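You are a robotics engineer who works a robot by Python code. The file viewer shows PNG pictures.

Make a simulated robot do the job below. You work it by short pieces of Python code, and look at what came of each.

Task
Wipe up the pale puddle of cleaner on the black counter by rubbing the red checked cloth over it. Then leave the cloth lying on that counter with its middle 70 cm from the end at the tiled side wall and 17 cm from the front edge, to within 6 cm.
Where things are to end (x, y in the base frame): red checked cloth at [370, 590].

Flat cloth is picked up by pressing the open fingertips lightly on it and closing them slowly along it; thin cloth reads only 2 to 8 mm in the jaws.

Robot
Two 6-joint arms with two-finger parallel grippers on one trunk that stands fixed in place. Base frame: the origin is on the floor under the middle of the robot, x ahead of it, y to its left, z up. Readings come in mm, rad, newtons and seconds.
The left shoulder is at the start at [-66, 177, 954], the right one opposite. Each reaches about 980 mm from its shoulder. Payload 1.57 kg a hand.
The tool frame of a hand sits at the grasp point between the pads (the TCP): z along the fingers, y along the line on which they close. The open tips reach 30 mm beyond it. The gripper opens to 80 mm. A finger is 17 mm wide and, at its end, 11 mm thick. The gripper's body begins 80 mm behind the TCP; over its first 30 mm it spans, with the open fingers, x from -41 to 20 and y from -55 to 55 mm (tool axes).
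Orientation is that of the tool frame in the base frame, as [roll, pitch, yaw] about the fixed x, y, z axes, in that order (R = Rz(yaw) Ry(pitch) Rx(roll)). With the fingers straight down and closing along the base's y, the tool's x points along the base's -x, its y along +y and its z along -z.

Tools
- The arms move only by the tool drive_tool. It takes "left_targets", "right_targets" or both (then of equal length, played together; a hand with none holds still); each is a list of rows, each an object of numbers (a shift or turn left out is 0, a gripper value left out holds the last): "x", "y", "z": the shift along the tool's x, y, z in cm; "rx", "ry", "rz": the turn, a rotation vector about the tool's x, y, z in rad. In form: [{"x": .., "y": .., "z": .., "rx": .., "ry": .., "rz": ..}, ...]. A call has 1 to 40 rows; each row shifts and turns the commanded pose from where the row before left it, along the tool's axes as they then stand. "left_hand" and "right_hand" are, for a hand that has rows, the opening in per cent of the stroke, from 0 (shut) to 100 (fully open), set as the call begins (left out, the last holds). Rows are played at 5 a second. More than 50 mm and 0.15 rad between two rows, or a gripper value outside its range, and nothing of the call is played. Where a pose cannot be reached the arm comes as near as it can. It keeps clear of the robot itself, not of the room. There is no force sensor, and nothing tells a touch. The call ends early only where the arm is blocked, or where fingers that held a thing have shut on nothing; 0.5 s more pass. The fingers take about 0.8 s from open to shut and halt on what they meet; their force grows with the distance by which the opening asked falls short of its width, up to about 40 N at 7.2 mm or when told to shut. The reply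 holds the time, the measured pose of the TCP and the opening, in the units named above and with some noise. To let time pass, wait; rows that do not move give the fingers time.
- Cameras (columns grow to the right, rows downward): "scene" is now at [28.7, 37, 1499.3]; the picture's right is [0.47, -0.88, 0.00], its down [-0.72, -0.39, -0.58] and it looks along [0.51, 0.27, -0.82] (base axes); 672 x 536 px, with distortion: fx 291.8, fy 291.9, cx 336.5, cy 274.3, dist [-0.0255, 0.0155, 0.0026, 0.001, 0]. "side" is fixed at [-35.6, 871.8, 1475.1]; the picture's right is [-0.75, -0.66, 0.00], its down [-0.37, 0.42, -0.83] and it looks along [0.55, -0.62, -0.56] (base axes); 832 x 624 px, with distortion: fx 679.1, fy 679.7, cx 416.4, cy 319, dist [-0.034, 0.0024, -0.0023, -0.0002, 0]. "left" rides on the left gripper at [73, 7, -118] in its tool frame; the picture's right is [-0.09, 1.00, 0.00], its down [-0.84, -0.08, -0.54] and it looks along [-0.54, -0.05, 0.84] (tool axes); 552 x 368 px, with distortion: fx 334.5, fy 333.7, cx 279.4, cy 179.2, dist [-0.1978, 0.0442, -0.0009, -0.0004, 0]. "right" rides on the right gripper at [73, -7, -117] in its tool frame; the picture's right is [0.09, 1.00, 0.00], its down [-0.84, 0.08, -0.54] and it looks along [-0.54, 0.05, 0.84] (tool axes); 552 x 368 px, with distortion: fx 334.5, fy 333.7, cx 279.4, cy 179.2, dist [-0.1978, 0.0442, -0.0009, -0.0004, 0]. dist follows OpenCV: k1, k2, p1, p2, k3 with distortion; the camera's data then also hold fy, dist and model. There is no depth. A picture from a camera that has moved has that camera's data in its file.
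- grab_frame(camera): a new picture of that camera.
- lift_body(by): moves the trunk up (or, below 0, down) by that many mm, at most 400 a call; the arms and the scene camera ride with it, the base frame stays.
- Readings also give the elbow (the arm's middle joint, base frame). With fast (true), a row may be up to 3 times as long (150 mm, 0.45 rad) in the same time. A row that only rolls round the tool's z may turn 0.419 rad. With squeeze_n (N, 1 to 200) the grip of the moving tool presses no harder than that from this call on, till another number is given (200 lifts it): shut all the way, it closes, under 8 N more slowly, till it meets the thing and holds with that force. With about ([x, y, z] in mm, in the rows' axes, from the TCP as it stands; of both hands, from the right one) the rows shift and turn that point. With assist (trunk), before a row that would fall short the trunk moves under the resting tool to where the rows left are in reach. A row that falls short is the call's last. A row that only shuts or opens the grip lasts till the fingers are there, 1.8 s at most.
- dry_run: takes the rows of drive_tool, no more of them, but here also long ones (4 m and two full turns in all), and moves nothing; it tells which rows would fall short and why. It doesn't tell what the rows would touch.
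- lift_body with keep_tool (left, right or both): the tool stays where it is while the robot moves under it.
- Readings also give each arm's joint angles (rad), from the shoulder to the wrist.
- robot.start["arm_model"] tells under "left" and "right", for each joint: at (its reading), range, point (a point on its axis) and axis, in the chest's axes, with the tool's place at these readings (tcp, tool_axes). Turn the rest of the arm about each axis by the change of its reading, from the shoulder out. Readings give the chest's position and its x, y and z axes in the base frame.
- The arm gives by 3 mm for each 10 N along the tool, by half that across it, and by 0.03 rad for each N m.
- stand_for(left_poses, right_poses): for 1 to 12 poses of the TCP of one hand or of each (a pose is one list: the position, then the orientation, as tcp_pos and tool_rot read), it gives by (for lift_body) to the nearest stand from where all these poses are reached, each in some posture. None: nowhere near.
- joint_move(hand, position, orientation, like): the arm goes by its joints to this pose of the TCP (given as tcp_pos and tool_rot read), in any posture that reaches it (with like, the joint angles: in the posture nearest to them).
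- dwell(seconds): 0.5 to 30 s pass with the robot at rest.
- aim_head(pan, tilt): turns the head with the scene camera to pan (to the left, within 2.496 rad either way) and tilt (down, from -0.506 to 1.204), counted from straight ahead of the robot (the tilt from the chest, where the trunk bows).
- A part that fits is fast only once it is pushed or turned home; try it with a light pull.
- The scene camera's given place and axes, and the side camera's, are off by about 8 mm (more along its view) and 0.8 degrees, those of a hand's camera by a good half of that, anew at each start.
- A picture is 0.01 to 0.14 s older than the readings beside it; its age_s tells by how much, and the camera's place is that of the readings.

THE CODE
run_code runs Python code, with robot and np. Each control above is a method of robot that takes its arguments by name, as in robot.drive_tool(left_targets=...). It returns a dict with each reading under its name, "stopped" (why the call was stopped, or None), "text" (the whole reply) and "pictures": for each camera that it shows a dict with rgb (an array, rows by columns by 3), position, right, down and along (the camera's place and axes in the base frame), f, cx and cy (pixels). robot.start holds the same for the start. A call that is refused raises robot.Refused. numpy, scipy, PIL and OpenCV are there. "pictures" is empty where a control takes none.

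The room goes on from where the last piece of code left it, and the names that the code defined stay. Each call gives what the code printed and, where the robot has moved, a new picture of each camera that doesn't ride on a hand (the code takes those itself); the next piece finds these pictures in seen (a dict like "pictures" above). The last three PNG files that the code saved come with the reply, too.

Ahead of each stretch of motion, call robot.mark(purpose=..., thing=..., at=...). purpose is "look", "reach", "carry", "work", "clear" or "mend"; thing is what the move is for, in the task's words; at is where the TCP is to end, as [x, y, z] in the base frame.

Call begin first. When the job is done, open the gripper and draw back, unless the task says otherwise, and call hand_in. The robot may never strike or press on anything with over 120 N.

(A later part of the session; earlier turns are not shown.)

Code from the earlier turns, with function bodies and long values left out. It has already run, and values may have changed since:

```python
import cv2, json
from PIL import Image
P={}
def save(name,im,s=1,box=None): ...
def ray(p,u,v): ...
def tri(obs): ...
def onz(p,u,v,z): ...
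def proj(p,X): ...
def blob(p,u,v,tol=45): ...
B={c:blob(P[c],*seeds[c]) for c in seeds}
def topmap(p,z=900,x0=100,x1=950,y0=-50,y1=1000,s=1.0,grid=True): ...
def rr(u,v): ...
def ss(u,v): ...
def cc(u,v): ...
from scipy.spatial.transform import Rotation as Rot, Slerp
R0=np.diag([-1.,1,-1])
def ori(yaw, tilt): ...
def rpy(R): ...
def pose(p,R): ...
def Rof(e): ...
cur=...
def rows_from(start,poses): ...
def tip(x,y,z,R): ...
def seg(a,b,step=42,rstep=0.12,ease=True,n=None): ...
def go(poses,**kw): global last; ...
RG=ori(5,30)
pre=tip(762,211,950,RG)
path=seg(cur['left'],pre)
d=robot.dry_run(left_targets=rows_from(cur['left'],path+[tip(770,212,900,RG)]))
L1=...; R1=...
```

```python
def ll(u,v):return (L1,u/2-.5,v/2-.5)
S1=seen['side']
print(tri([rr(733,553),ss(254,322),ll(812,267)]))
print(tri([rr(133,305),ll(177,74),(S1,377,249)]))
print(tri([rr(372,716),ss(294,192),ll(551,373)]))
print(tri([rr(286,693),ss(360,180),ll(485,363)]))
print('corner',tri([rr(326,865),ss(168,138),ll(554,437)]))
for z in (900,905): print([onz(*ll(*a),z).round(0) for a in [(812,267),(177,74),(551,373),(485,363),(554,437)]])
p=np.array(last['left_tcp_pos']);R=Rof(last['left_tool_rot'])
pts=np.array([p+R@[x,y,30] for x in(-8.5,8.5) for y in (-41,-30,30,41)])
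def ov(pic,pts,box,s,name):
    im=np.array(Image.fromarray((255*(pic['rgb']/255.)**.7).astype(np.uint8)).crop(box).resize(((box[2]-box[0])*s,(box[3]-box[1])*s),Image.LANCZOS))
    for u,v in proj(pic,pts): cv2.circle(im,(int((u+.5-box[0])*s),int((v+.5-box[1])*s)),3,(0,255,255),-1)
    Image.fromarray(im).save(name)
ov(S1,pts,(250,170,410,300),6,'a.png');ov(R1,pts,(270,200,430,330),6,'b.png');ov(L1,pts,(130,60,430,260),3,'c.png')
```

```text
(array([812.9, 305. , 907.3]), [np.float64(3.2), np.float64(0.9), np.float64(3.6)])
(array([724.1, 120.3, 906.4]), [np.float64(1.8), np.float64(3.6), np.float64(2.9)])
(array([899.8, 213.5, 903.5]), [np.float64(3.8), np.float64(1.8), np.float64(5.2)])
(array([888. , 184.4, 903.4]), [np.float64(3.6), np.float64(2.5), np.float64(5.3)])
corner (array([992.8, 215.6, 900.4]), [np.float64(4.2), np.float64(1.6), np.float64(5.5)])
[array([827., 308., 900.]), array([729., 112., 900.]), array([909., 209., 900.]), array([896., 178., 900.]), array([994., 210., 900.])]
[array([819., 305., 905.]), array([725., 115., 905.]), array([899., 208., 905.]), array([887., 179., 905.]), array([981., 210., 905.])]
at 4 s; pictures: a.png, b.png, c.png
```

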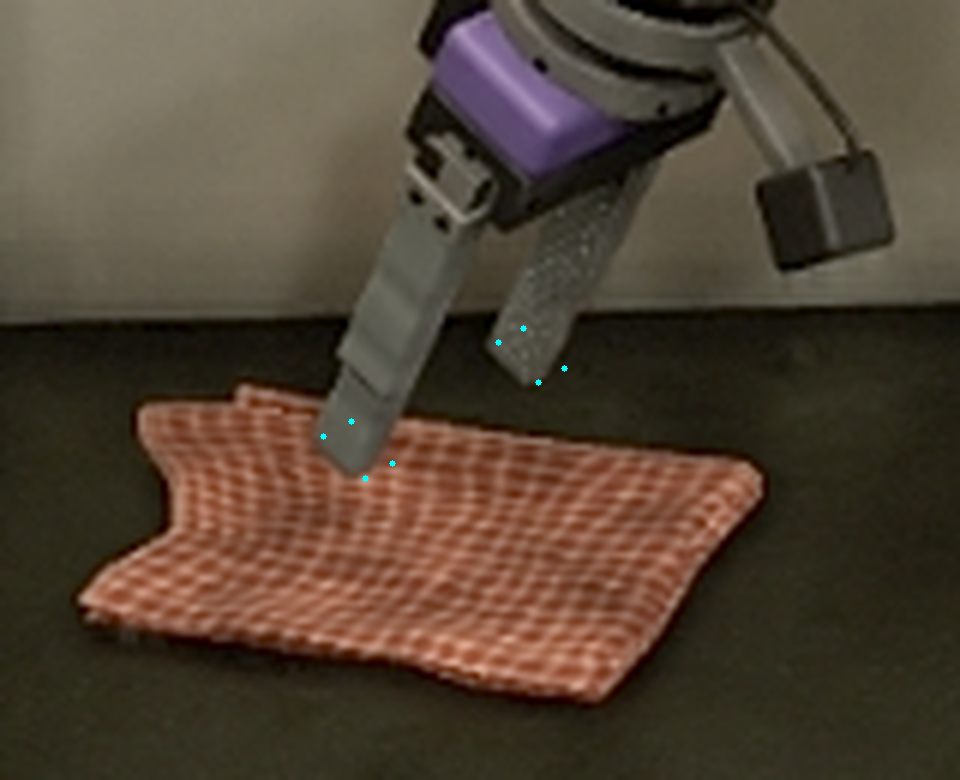

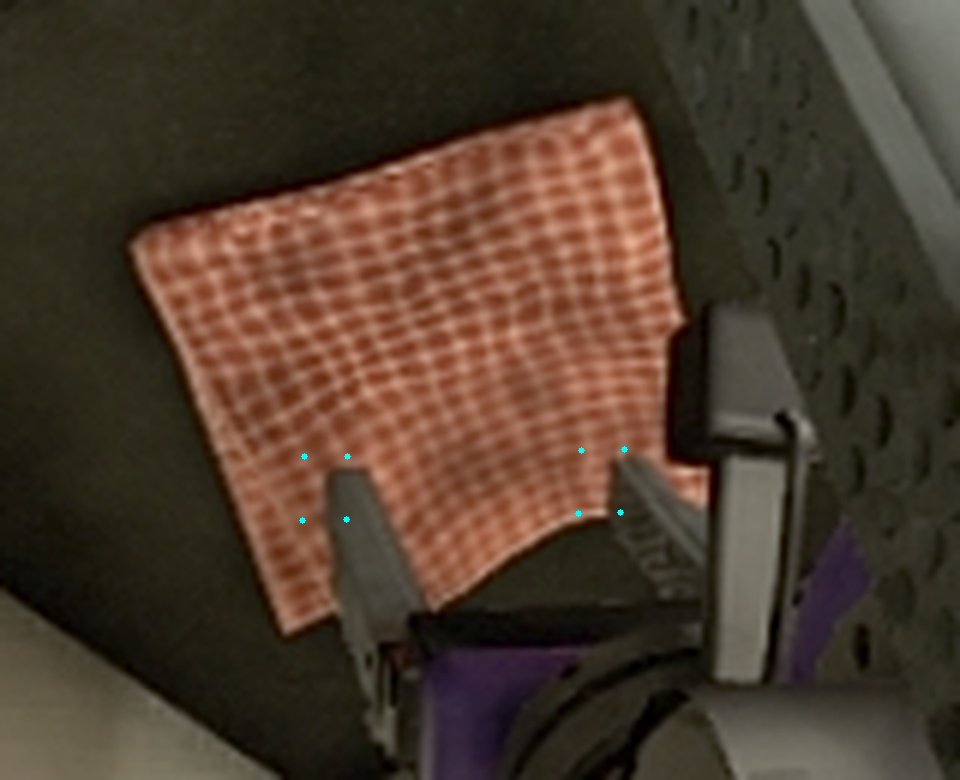

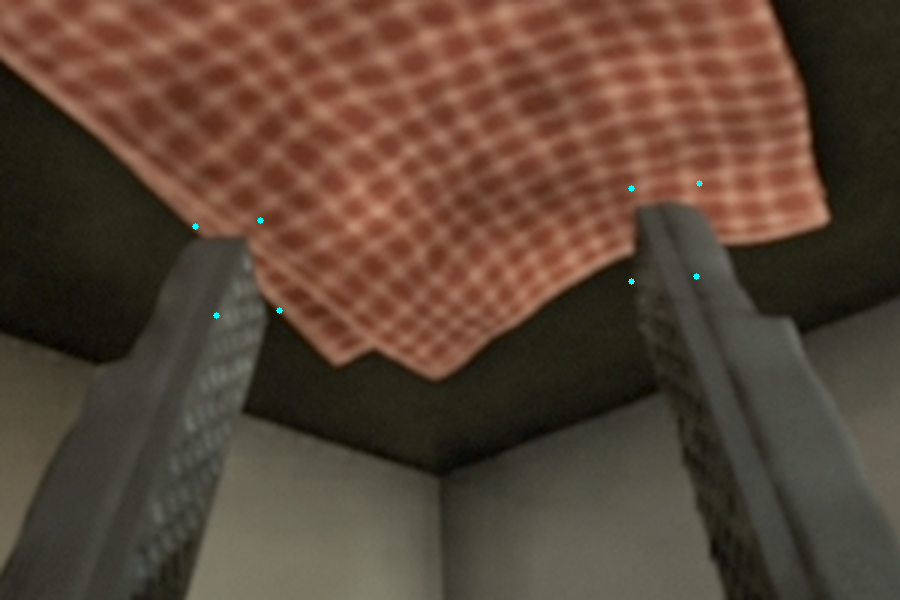

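```python
a=tip(771,212,916,RG);b=tip(772,212,906,RG)
robot.mark(purpose='reach',thing='red checked cloth',at=[float(v) for v in b[0]])
r=go(seg(cur['left'],a,n=3,ease=False)+seg(a,b,n=3,ease=False))
def pics():
    global Lp,Rp,Sp
    Lp=robot.grab_frame(camera='left')['pictures']['left'];Rp=robot.grab_frame(camera='right')['pictures']['right'];Sp=robot.grab_frame(camera='side')['pictures']['side']
def br(im,g=.7): return (255*(im/255.)**g).astype(np.uint8)
pics();save('l.png',br(Lp['rgb']),2);save('a.png',br(Sp['rgb']),6,(250,180,410,310))
```

```text
stopped None t 5.3 cmd [757.1 210.7 932. ] meas [757.  208.8 933.7] d [-0.1 -1.9  1.7] drot [ 0.001  0.004 -0.001] open 60.0
at 5 s; pictures: scene, side, l.png, a.png
```

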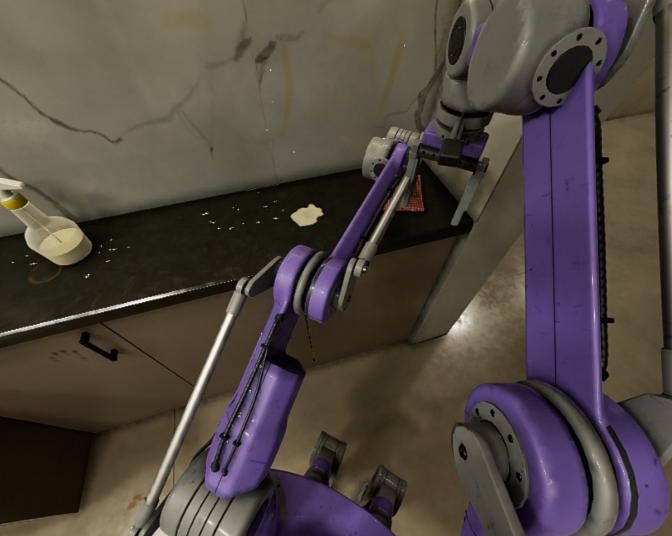

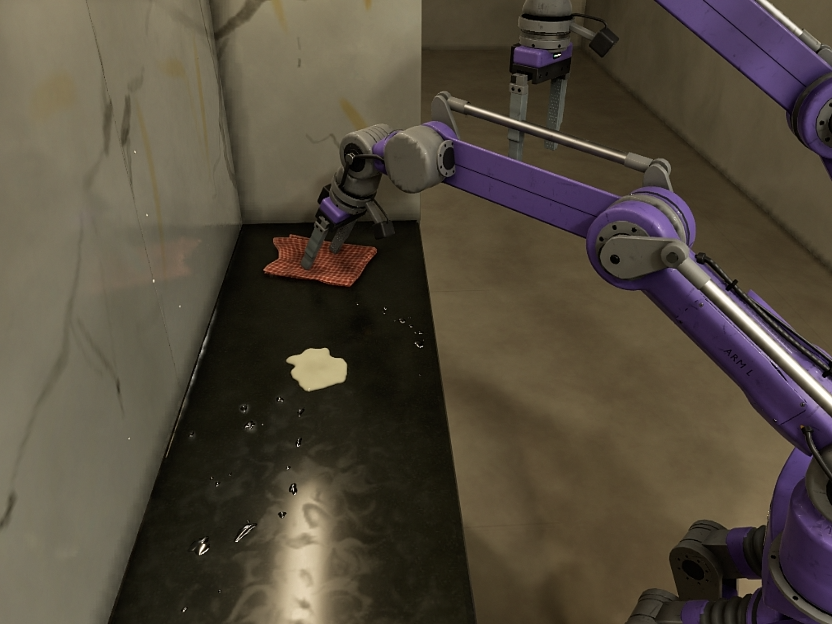

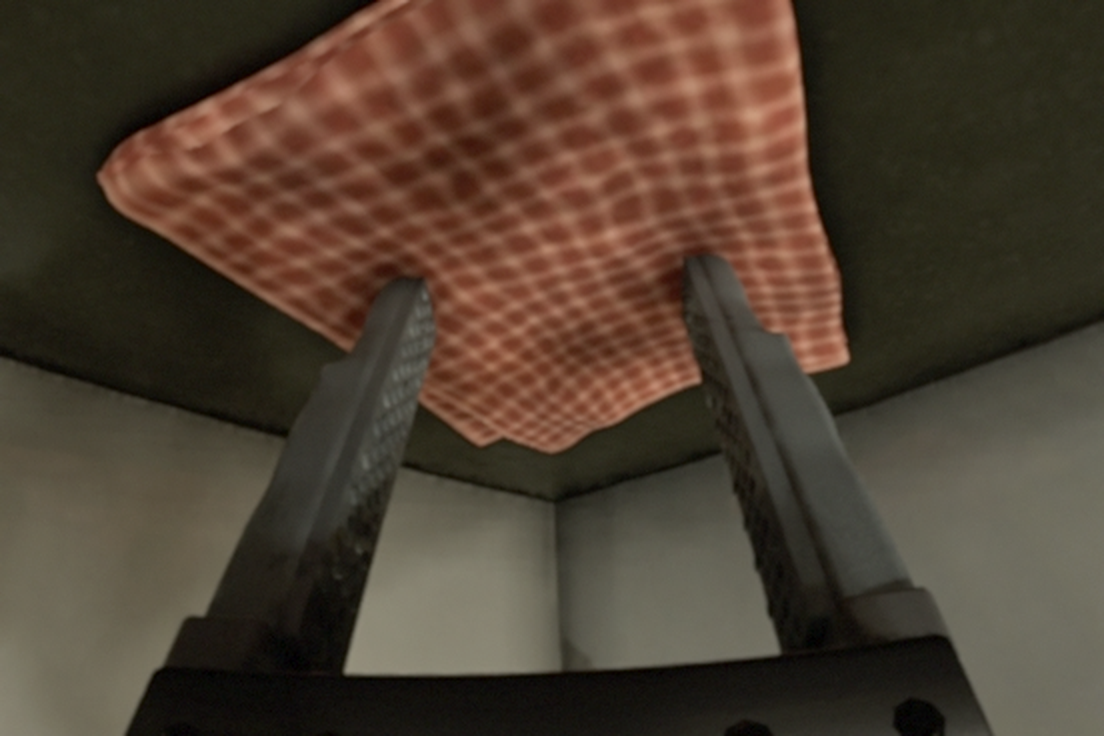

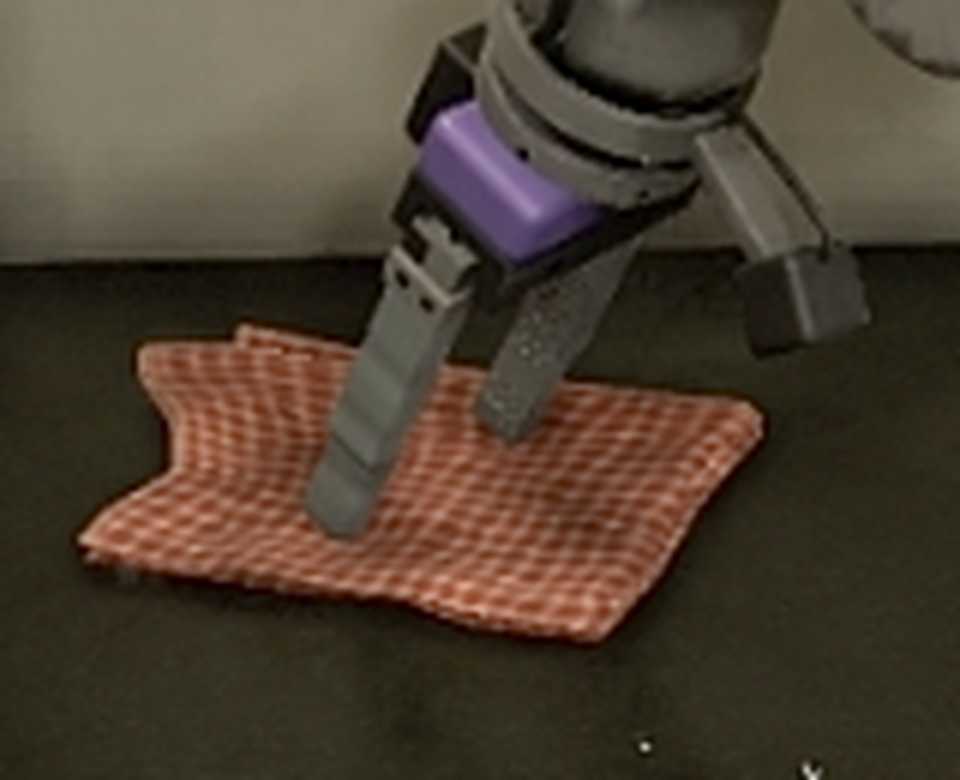

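```python
r=go([tip(772,212,904,RG)])
```

```text
stopped None t 5.6 cmd [757.1 210.7 930. ] meas [757.1 208.9 933.6] d [ 0.  -1.8  3.6] drot [ 0.001  0.004 -0.001] open 60.0
at 6 s; pictures: scene, side
```

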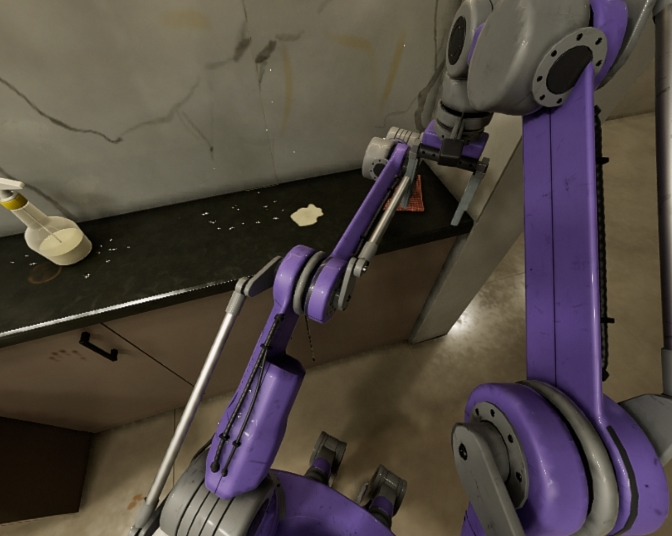

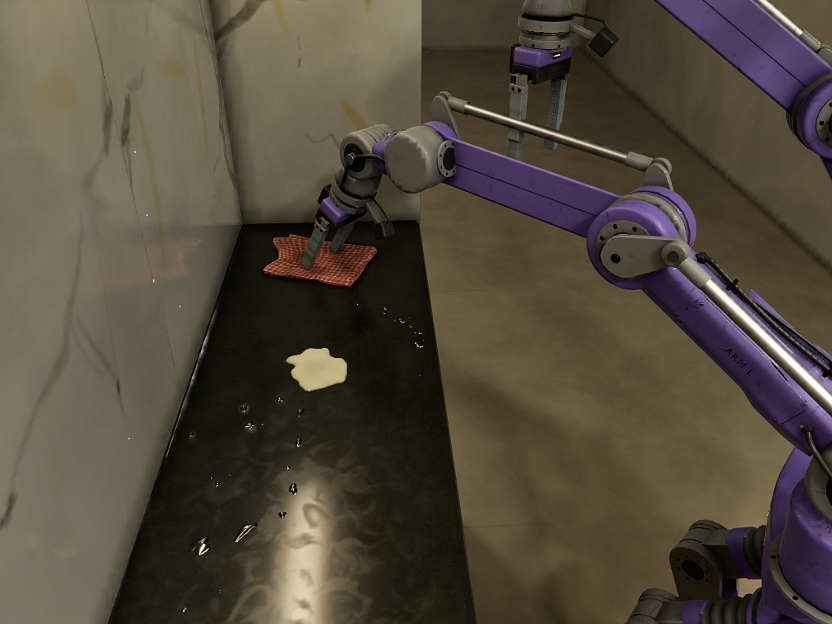

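```python
g=tip(772,212,905.5,RG)
r=go([g]*10,left_hand=0,squeeze_n=6)
pics();save('l.png',br(Lp['rgb']),2);save('a.png',br(Sp['rgb']),6,(250,180,410,310))
```

```text
stopped None t 8.3 cmd [757.1 210.7 931.5] meas [757.2 209.2 933.7] d [ 0.1 -1.5  2.2] drot [ 0.006 -0.001 -0.004] open 28.9
at 8 s; pictures: scene, side, l.png, a.png
```

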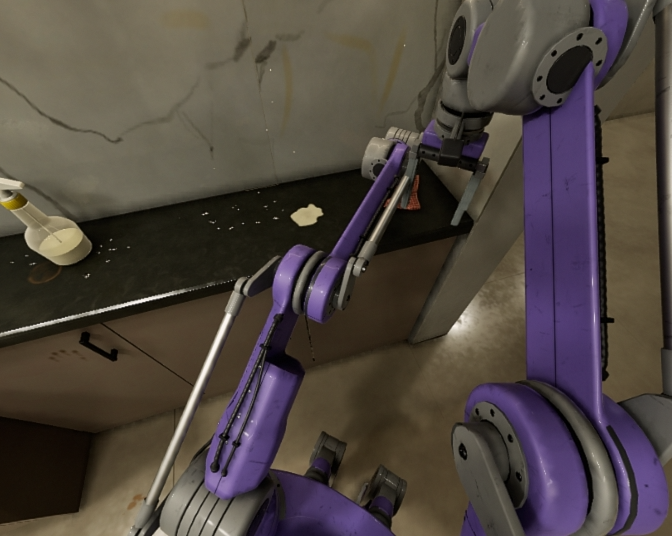

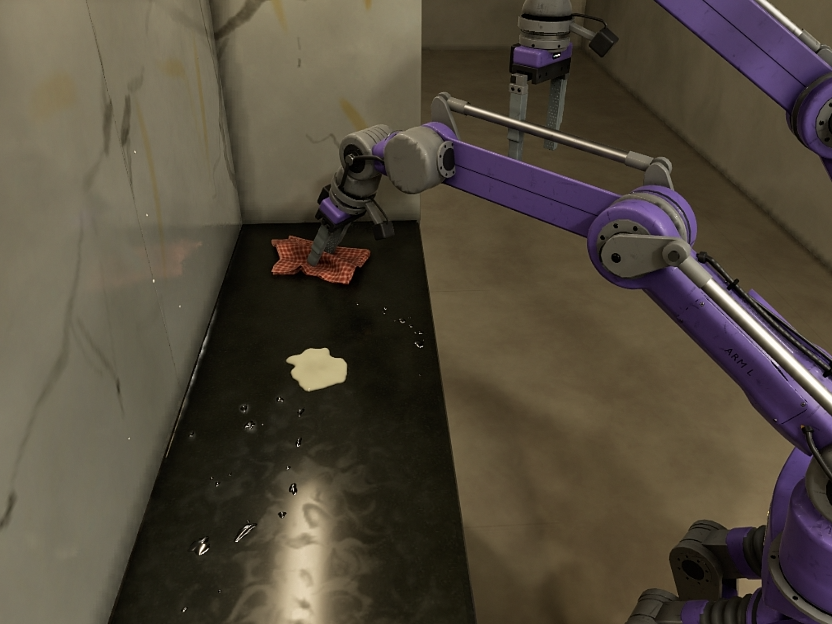

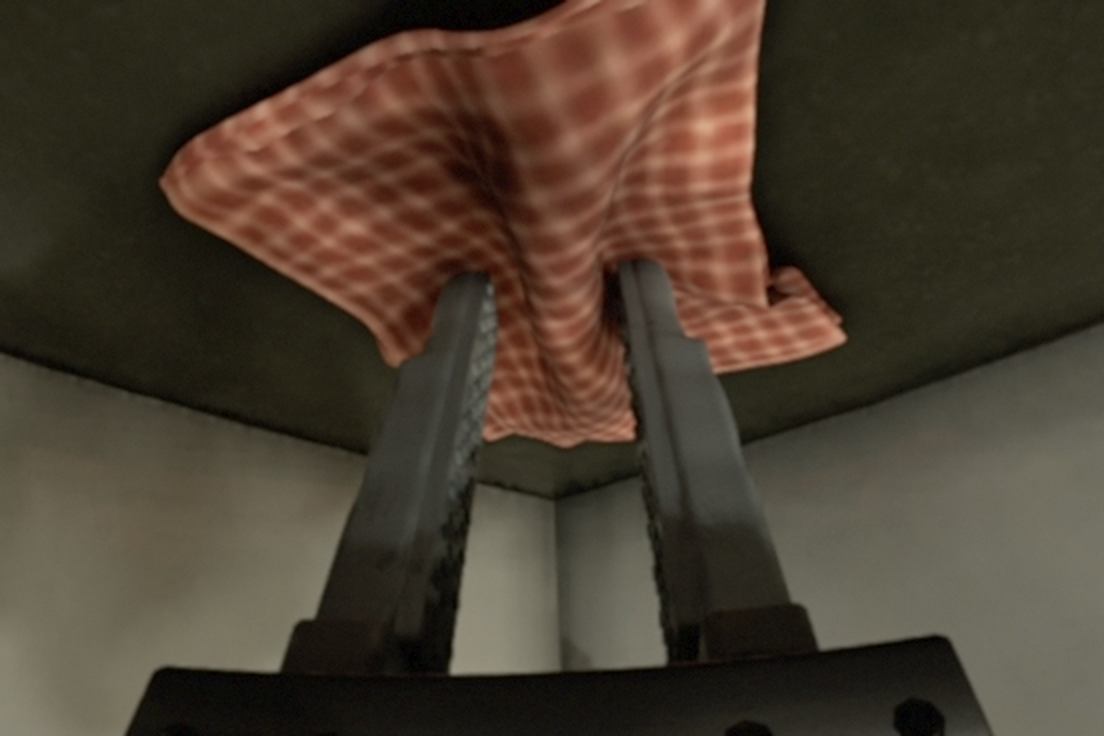

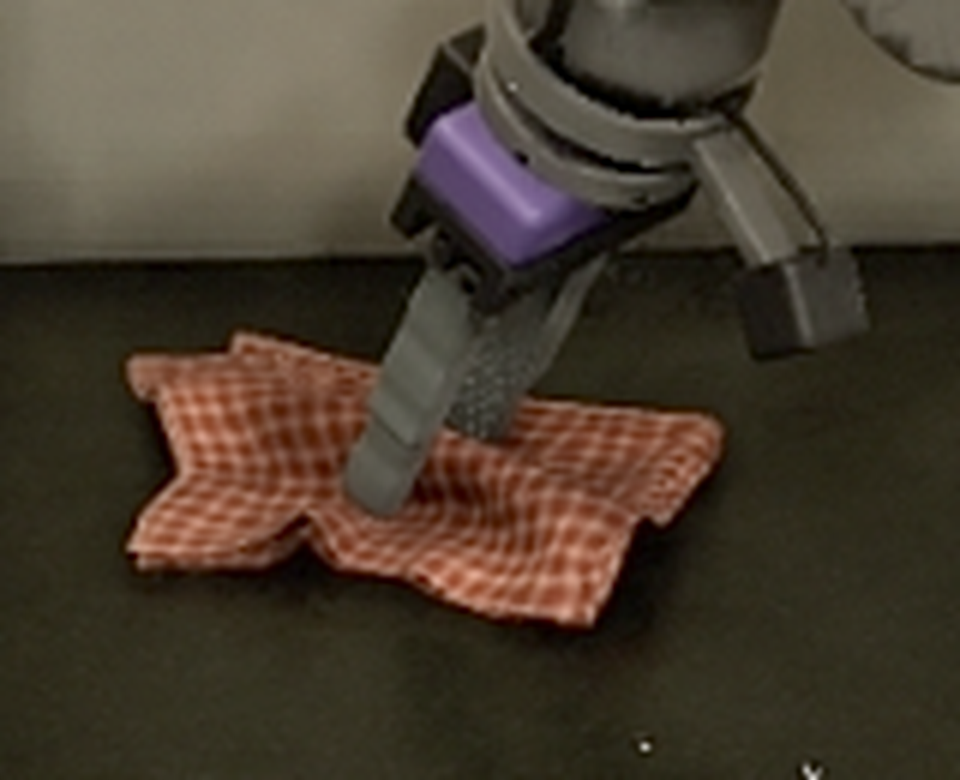

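```python
r=go([g]*4,left_hand=0,squeeze_n=40)
pics();save('l.png',br(Lp['rgb']),2);save('a.png',br(Sp['rgb']),6,(250,180,410,310))
```

```text
stopped None t 9.5 cmd [757.1 210.7 931.5] meas [757.1 209.  933.9] d [ 0.  -1.7  2.4] drot [ 0.001  0.001 -0.002] open 5.4
at 10 s; pictures: scene, side, l.png, a.png
```

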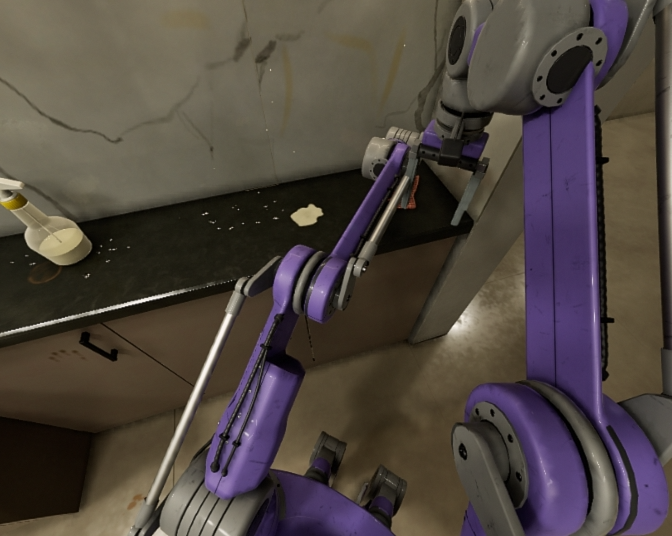

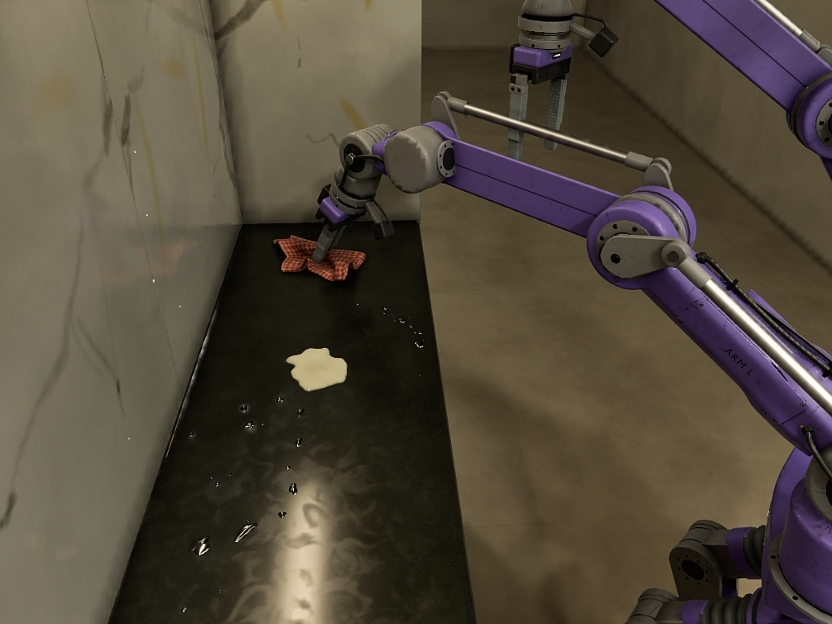

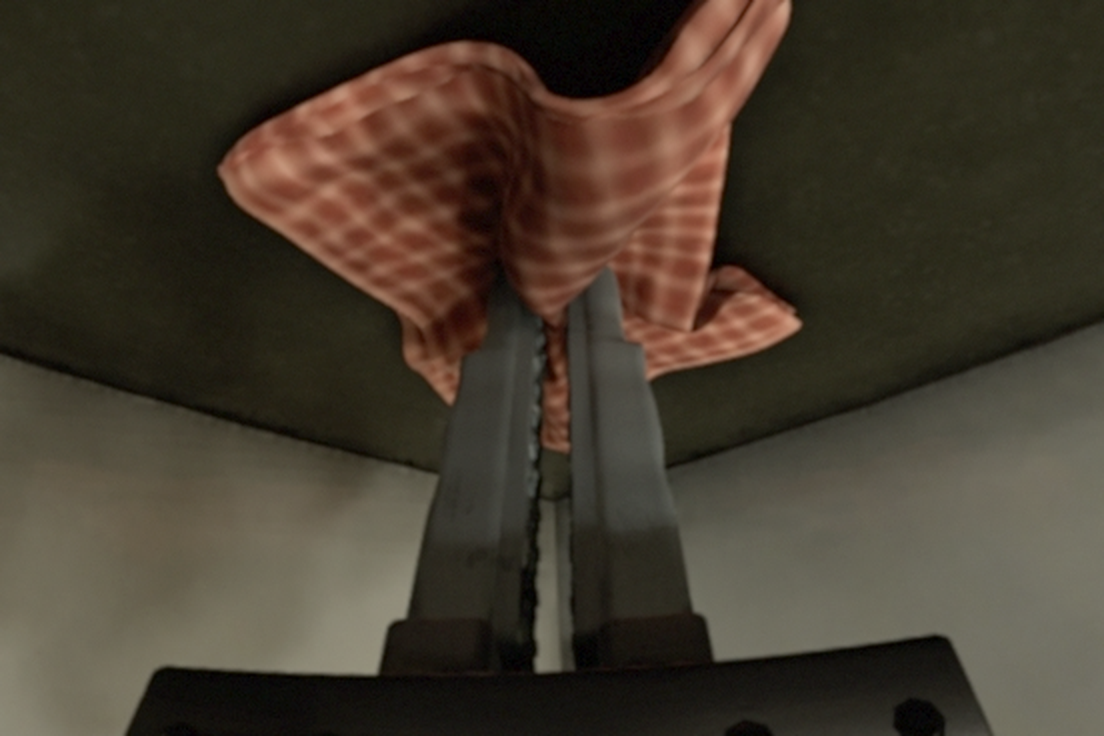

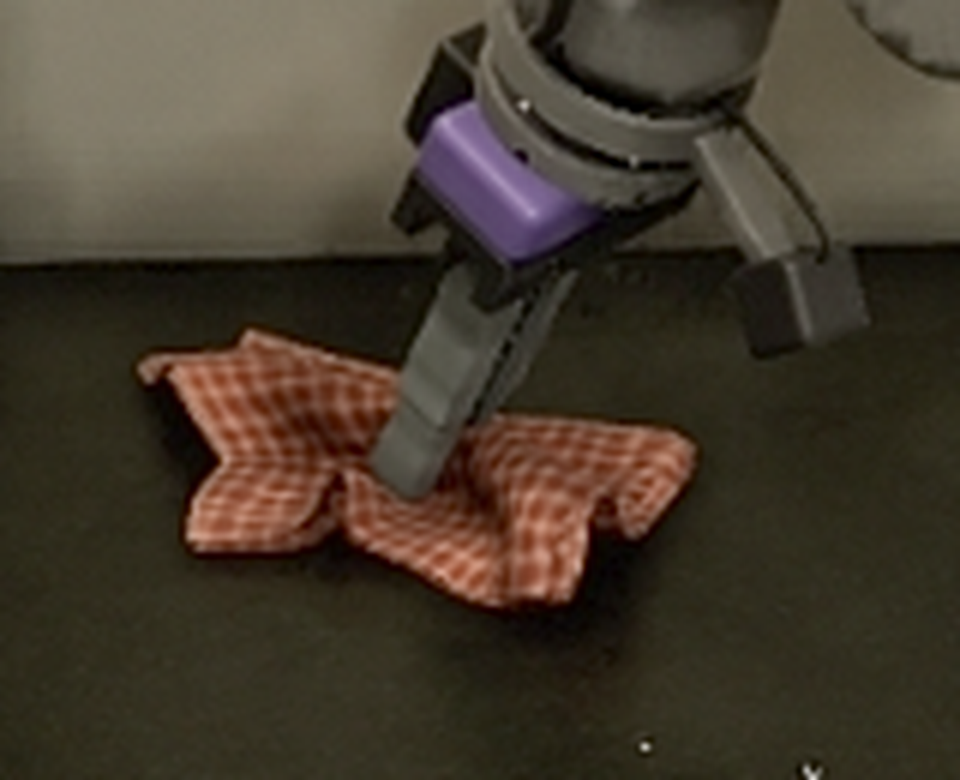

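```python
U=np.array([-1,1])/2**.5;V=np.array([1,1])/2**.5;C0=np.array([547.,412.])
RW=ori(25,30)
def w(u,v,z=906,R=None):
    q=C0+u*U+v*V;return tip(q[0],q[1],z,RW if R is None else R)
# puddle extent
for c in ['side','right','left']:
    vv,uu=np.nonzero(B[c][0]);q=np.array([onz(P[c],a,b,900)[:2] for a,b in zip(uu[::3],vv[::3])])-C0
    print(c,(q@U).min().round(),(q@U).max().round(),(q@V).min().round(),(q@V).max().round())
a=tip(765,217,922,RG);b=w(-100,-32,922);c=w(-80,-32,906)
path=[a]+seg(a,b,step=35)+seg(b,c,n=3,ease=False)
test=path+[w(70,-35),w(70,35),w(-70,35),w(120,35),tip(370,590,910,ori(35,30))]
d=robot.dry_run(left_targets=rows_from(cur['left'],test));print(d['text'])
if d['text'].startswith('every'):
    robot.mark(purpose='carry',thing='red checked cloth',at=[float(v) for v in c[0]])
    r=go(path)
    pics();save('l.png',br(Lp['rgb']),2);save('a.png',br(Sp['rgb']),4,(220,230,460,430))
```

```text
side -47.0 46.0 -34.0 49.0
right -43.0 49.0 -36.0 47.0
left -51.0 41.0 -40.0 43.0
every row is in reach
stopped None t 12.4 cmd [567.3 326.5 932. ] meas [568.7 325.1 933. ] d [ 1.4 -1.4  1. ] drot [ 0.009 -0.001 -0.001] open 5.3
at 13 s; pictures: scene, side, l.png, a.png
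```

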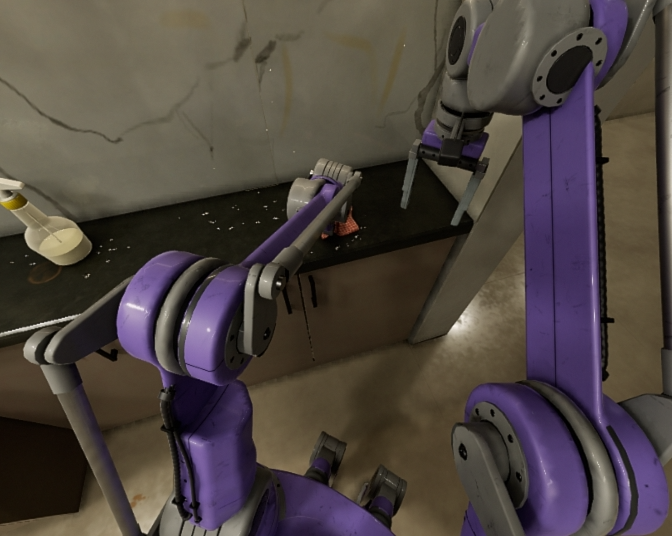

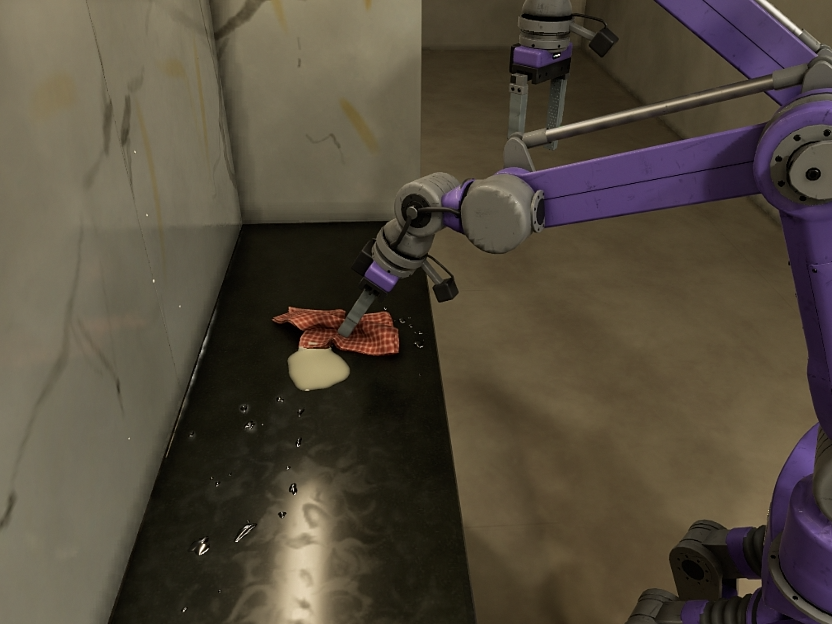

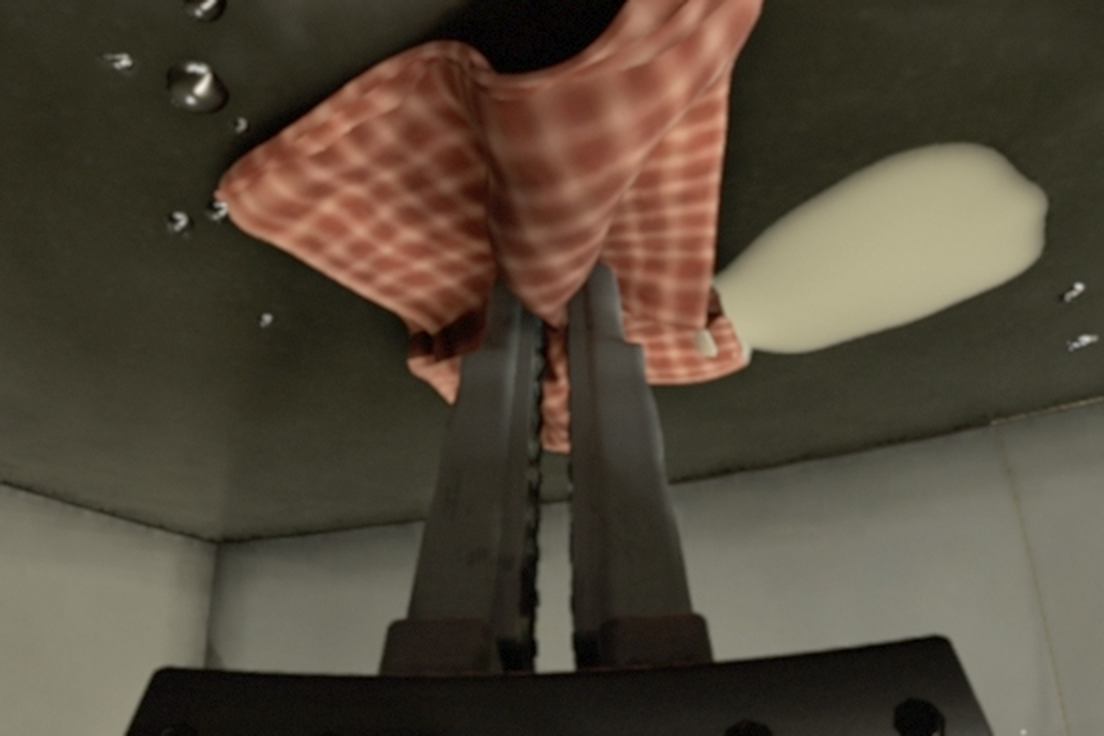

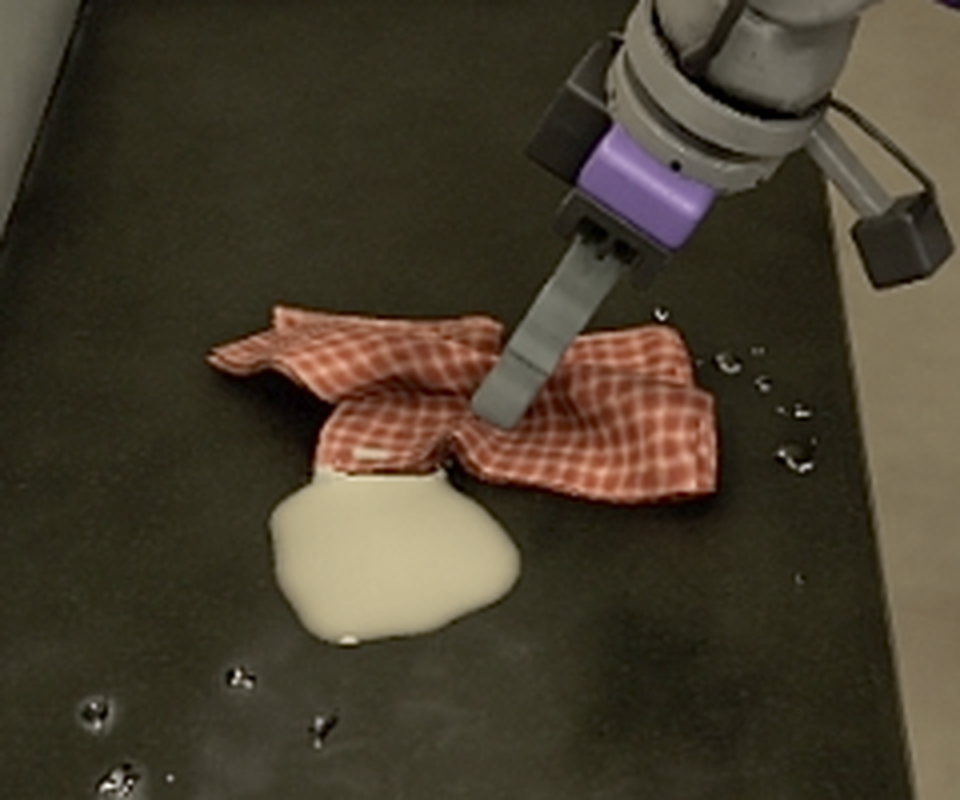

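```python
from scipy.interpolate import splprep,splev
def curve(pts,step=16,z=905):
    pts=np.array(pts,float);tck,_=splprep(pts.T,s=0,k=min(3,len(pts)-1))
    q=np.array(splev(np.linspace(0,1,1000),tck)).T
    s=np.r_[0,np.cumsum(np.linalg.norm(np.diff(q,axis=0),axis=1))]
    n=int(np.ceil(s[-1]/step));t=np.linspace(0,s[-1],n+1)[1:]
    return [w(np.interp(x,s,q[:,0]),np.interp(x,s,q[:,1]),z) for x in t]
path=curve([(-80,-32),(-40,-24),(0,-22),(40,-22),(62,-2),(40,20),(0,22),(-40,22),(-85,15)],step=14)
print(len(path))
robot.mark(purpose='work',thing='pale puddle of cleaner',at=[float(v) for v in path[-1][0]])
r=go(path)
pics();save('l.png',br(Lp['rgb']),2);save('a.png',br(Sp['rgb']),4,(200,250,460,460))
```

```text
23
stopped None t 17.8 cmd [604.1 356.2 931. ] meas [602.1 356.9 932.6] d [-2.   0.7  1.6] drot [-0.005 -0.    -0.002] open 5.3
at 18 s; pictures: scene, side, l.png, a.png
```

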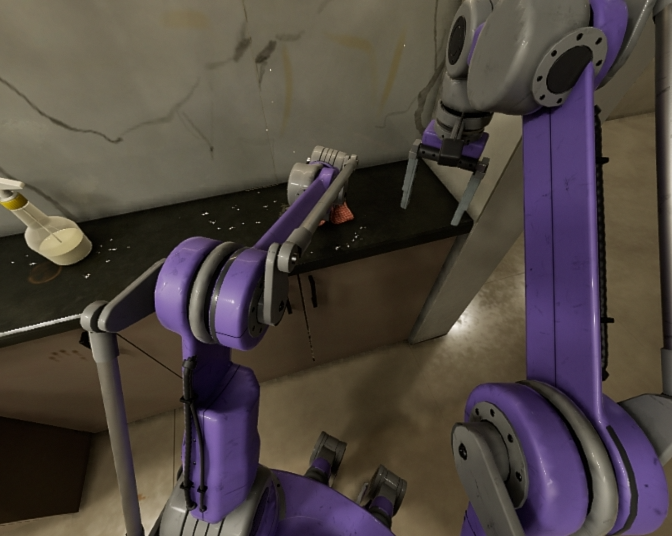

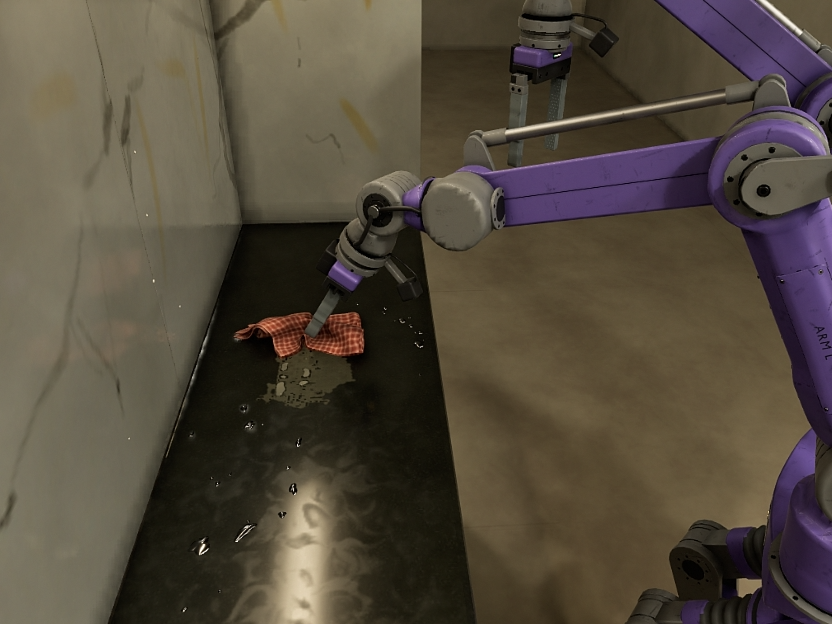

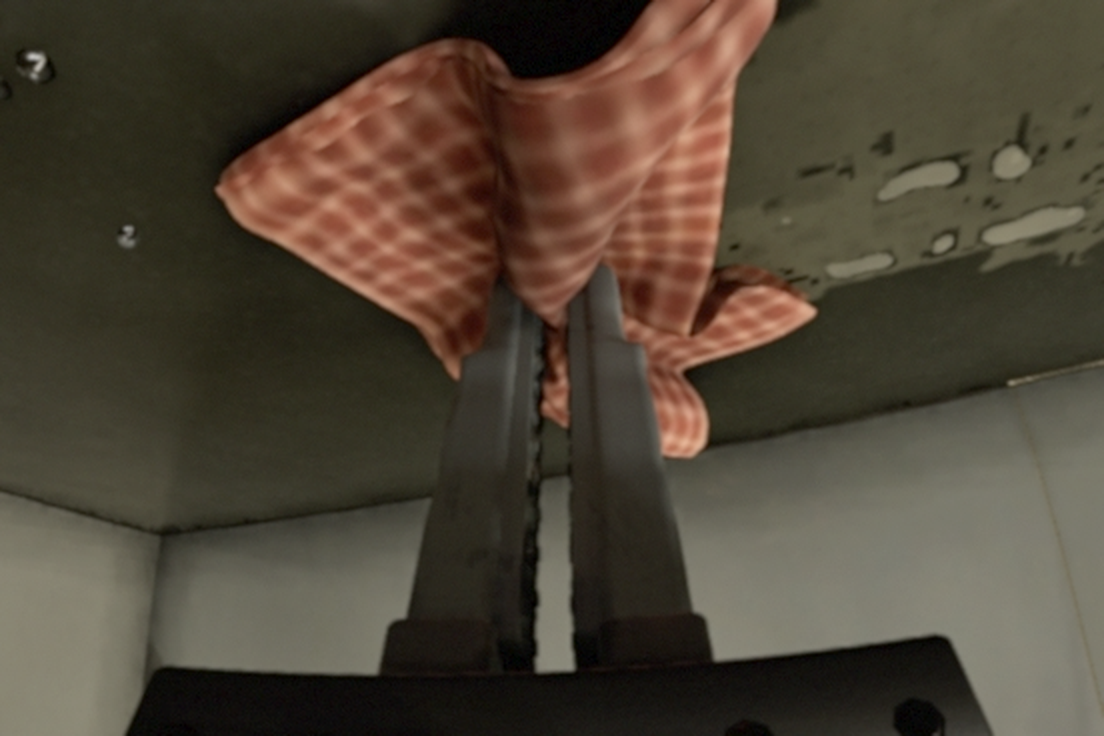

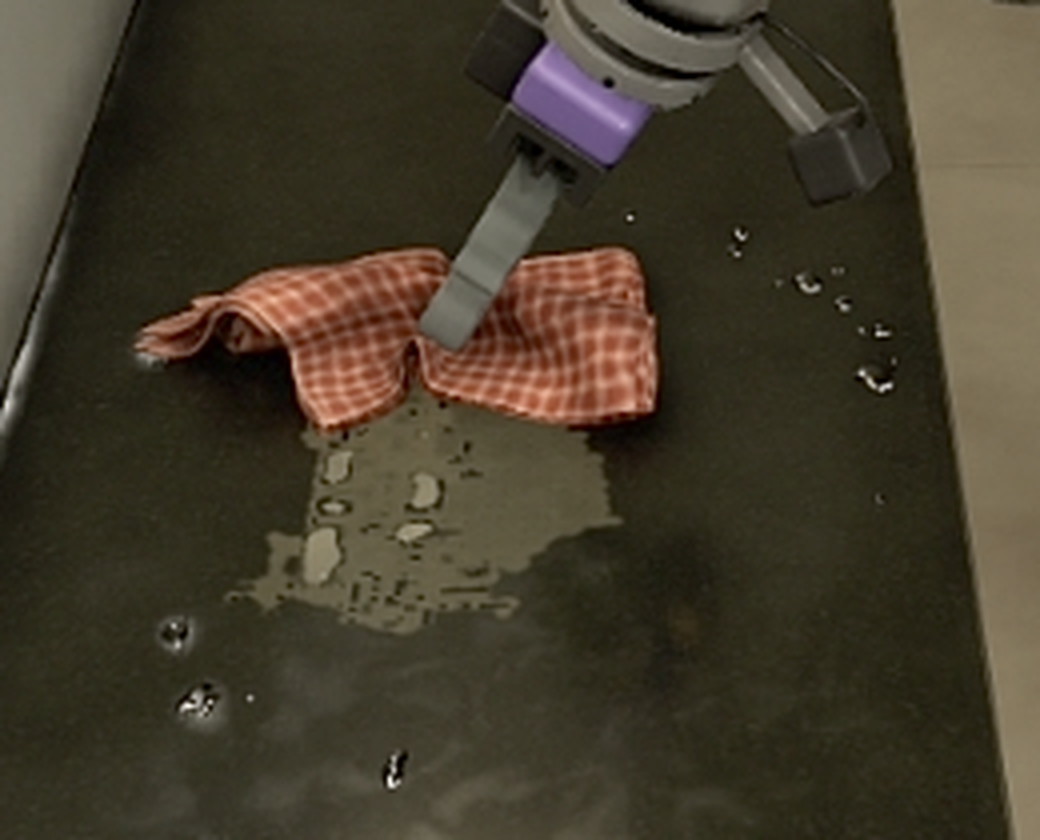

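```python
def uvmap(p,u0=-200,u1=340,v0=-180,v1=190,s=2,z=900,g=.6):
    us=np.arange(u1,u0,-1/s);vs=np.arange(v1,v0,-1/s)
    Vv,Uu=np.meshgrid(vs,us,indexing='ij')
    XY=C0+Uu[...,None]*U+Vv[...,None]*V
    W=np.concatenate([XY,np.full(Uu.shape+(1,),z)],-1).reshape(-1,3)-p['position']
    c=np.stack([W@p['right'],W@p['down'],W@p['along']],1)
    a=c[:,0]/c[:,2];b=c[:,1]/c[:,2];r2=a*a+b*b
    k1,k2,p1,p2,k3=p['dist'];f=1+k1*r2+k2*r2**2
    u=p['f']*(a*f+2*p1*a*b+p2*(r2+2*a*a))+p['cx'];v=p['fy']*(b*f+p1*(r2+2*b*b)+2*p2*a*b)+p['cy']
    u[(c[:,2]<=0)|(r2>3)]=-10
    im=br(cv2.remap(p['rgb'],u.reshape(Uu.shape).astype('f'),v.reshape(Uu.shape).astype('f'),cv2.INTER_CUBIC),g)
    for x in range(int(np.ceil(u0/50)*50),u1,50):
        cv2.putText(im,f'u{x}',(int((u1-x)*s)-12,12),0,.42,(0,255,255))
        for y in range(int(np.ceil(v0/50)*50),v1,50):
            cv2.drawMarker(im,(int((u1-x)*s),int((v1-y)*s)),(0,200,200),0,7,1);cv2.putText(im,f'v{y}',(2,int((v1-y)*s)),0,.42,(0,255,255))
    return im
save('a.png',uvmap(Sp));save('b.png',uvmap(Rp));save('c.png',uvmap(Lp))
```

```text
at 18 s; pictures: a.png, b.png, c.png
```

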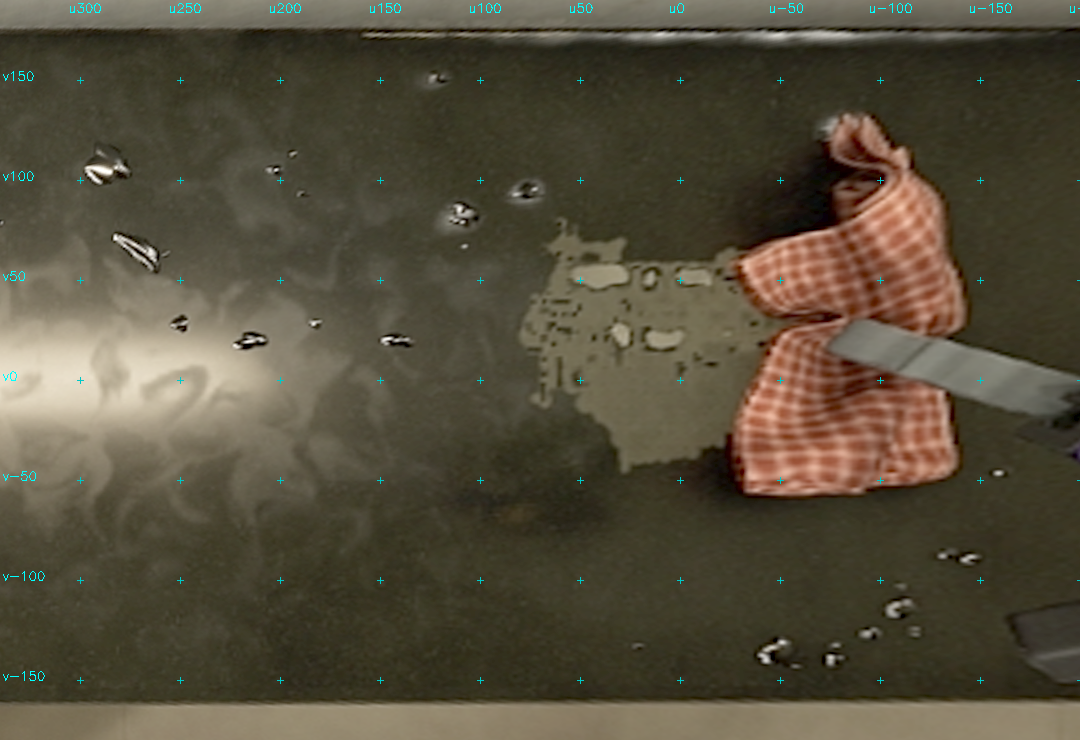

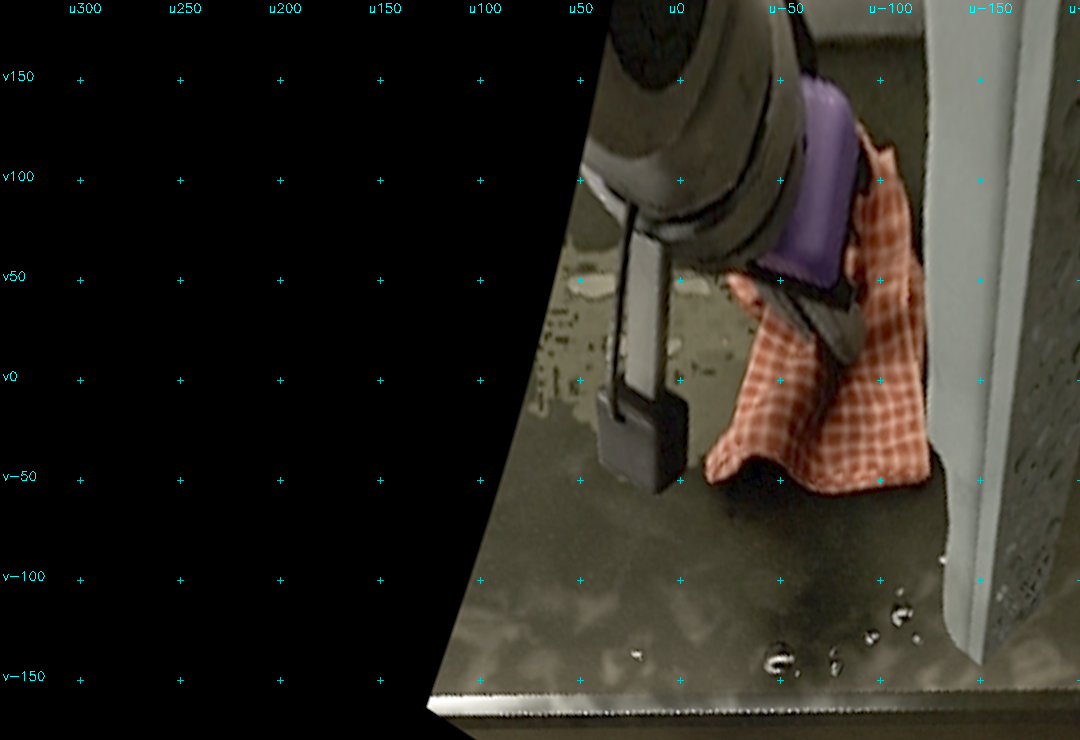

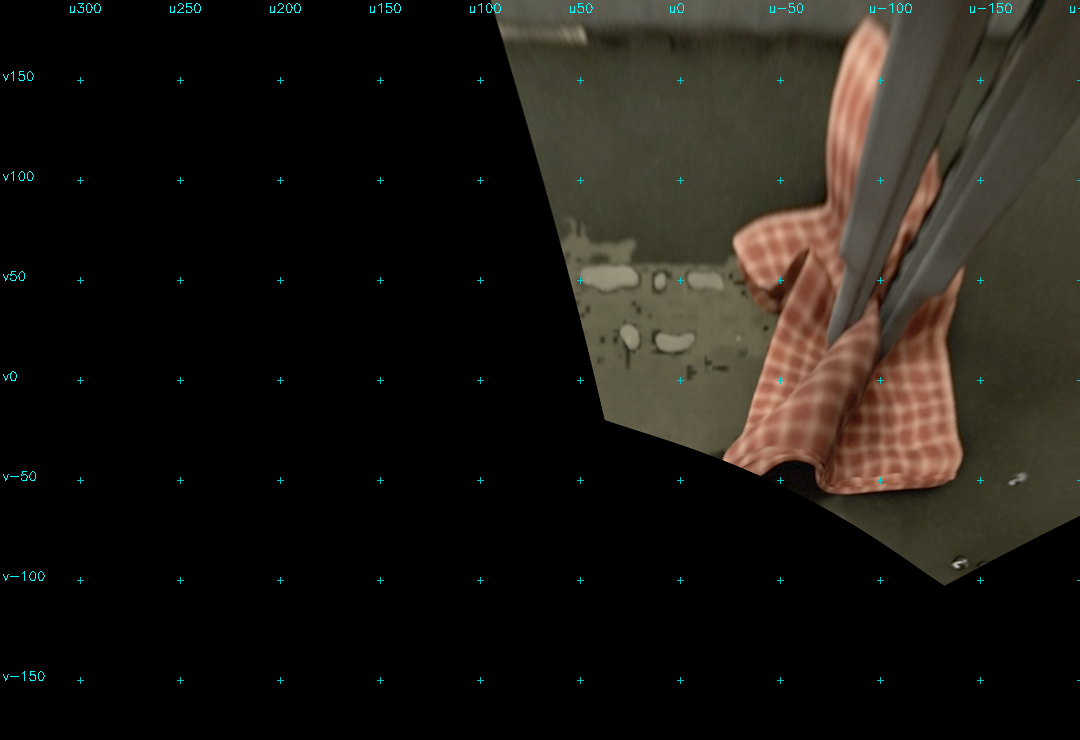

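```python
path=curve([(-85,15),(-65,42),(-30,52),(10,53),(50,55),(80,42),(60,20),(20,16),(-20,14),(-55,8),(-85,-5)],step=12,z=904.5)
print(len(path))
robot.mark(purpose='work',thing='pale puddle of cleaner',at=[float(v) for v in path[-1][0]])
r=go(path)
pics();save('l.png',br(Lp['rgb']),2);save('a.png',uvmap(Sp))
```

```text
31
stopped None t 24.5 cmd [590.  342.  930.5] meas [588.9 344.7 932.9] d [-1.1  2.7  2.4] drot [-0.006 -0.002 -0.004] open 5.3
at 24 s; pictures: scene, side, l.png, a.png
```

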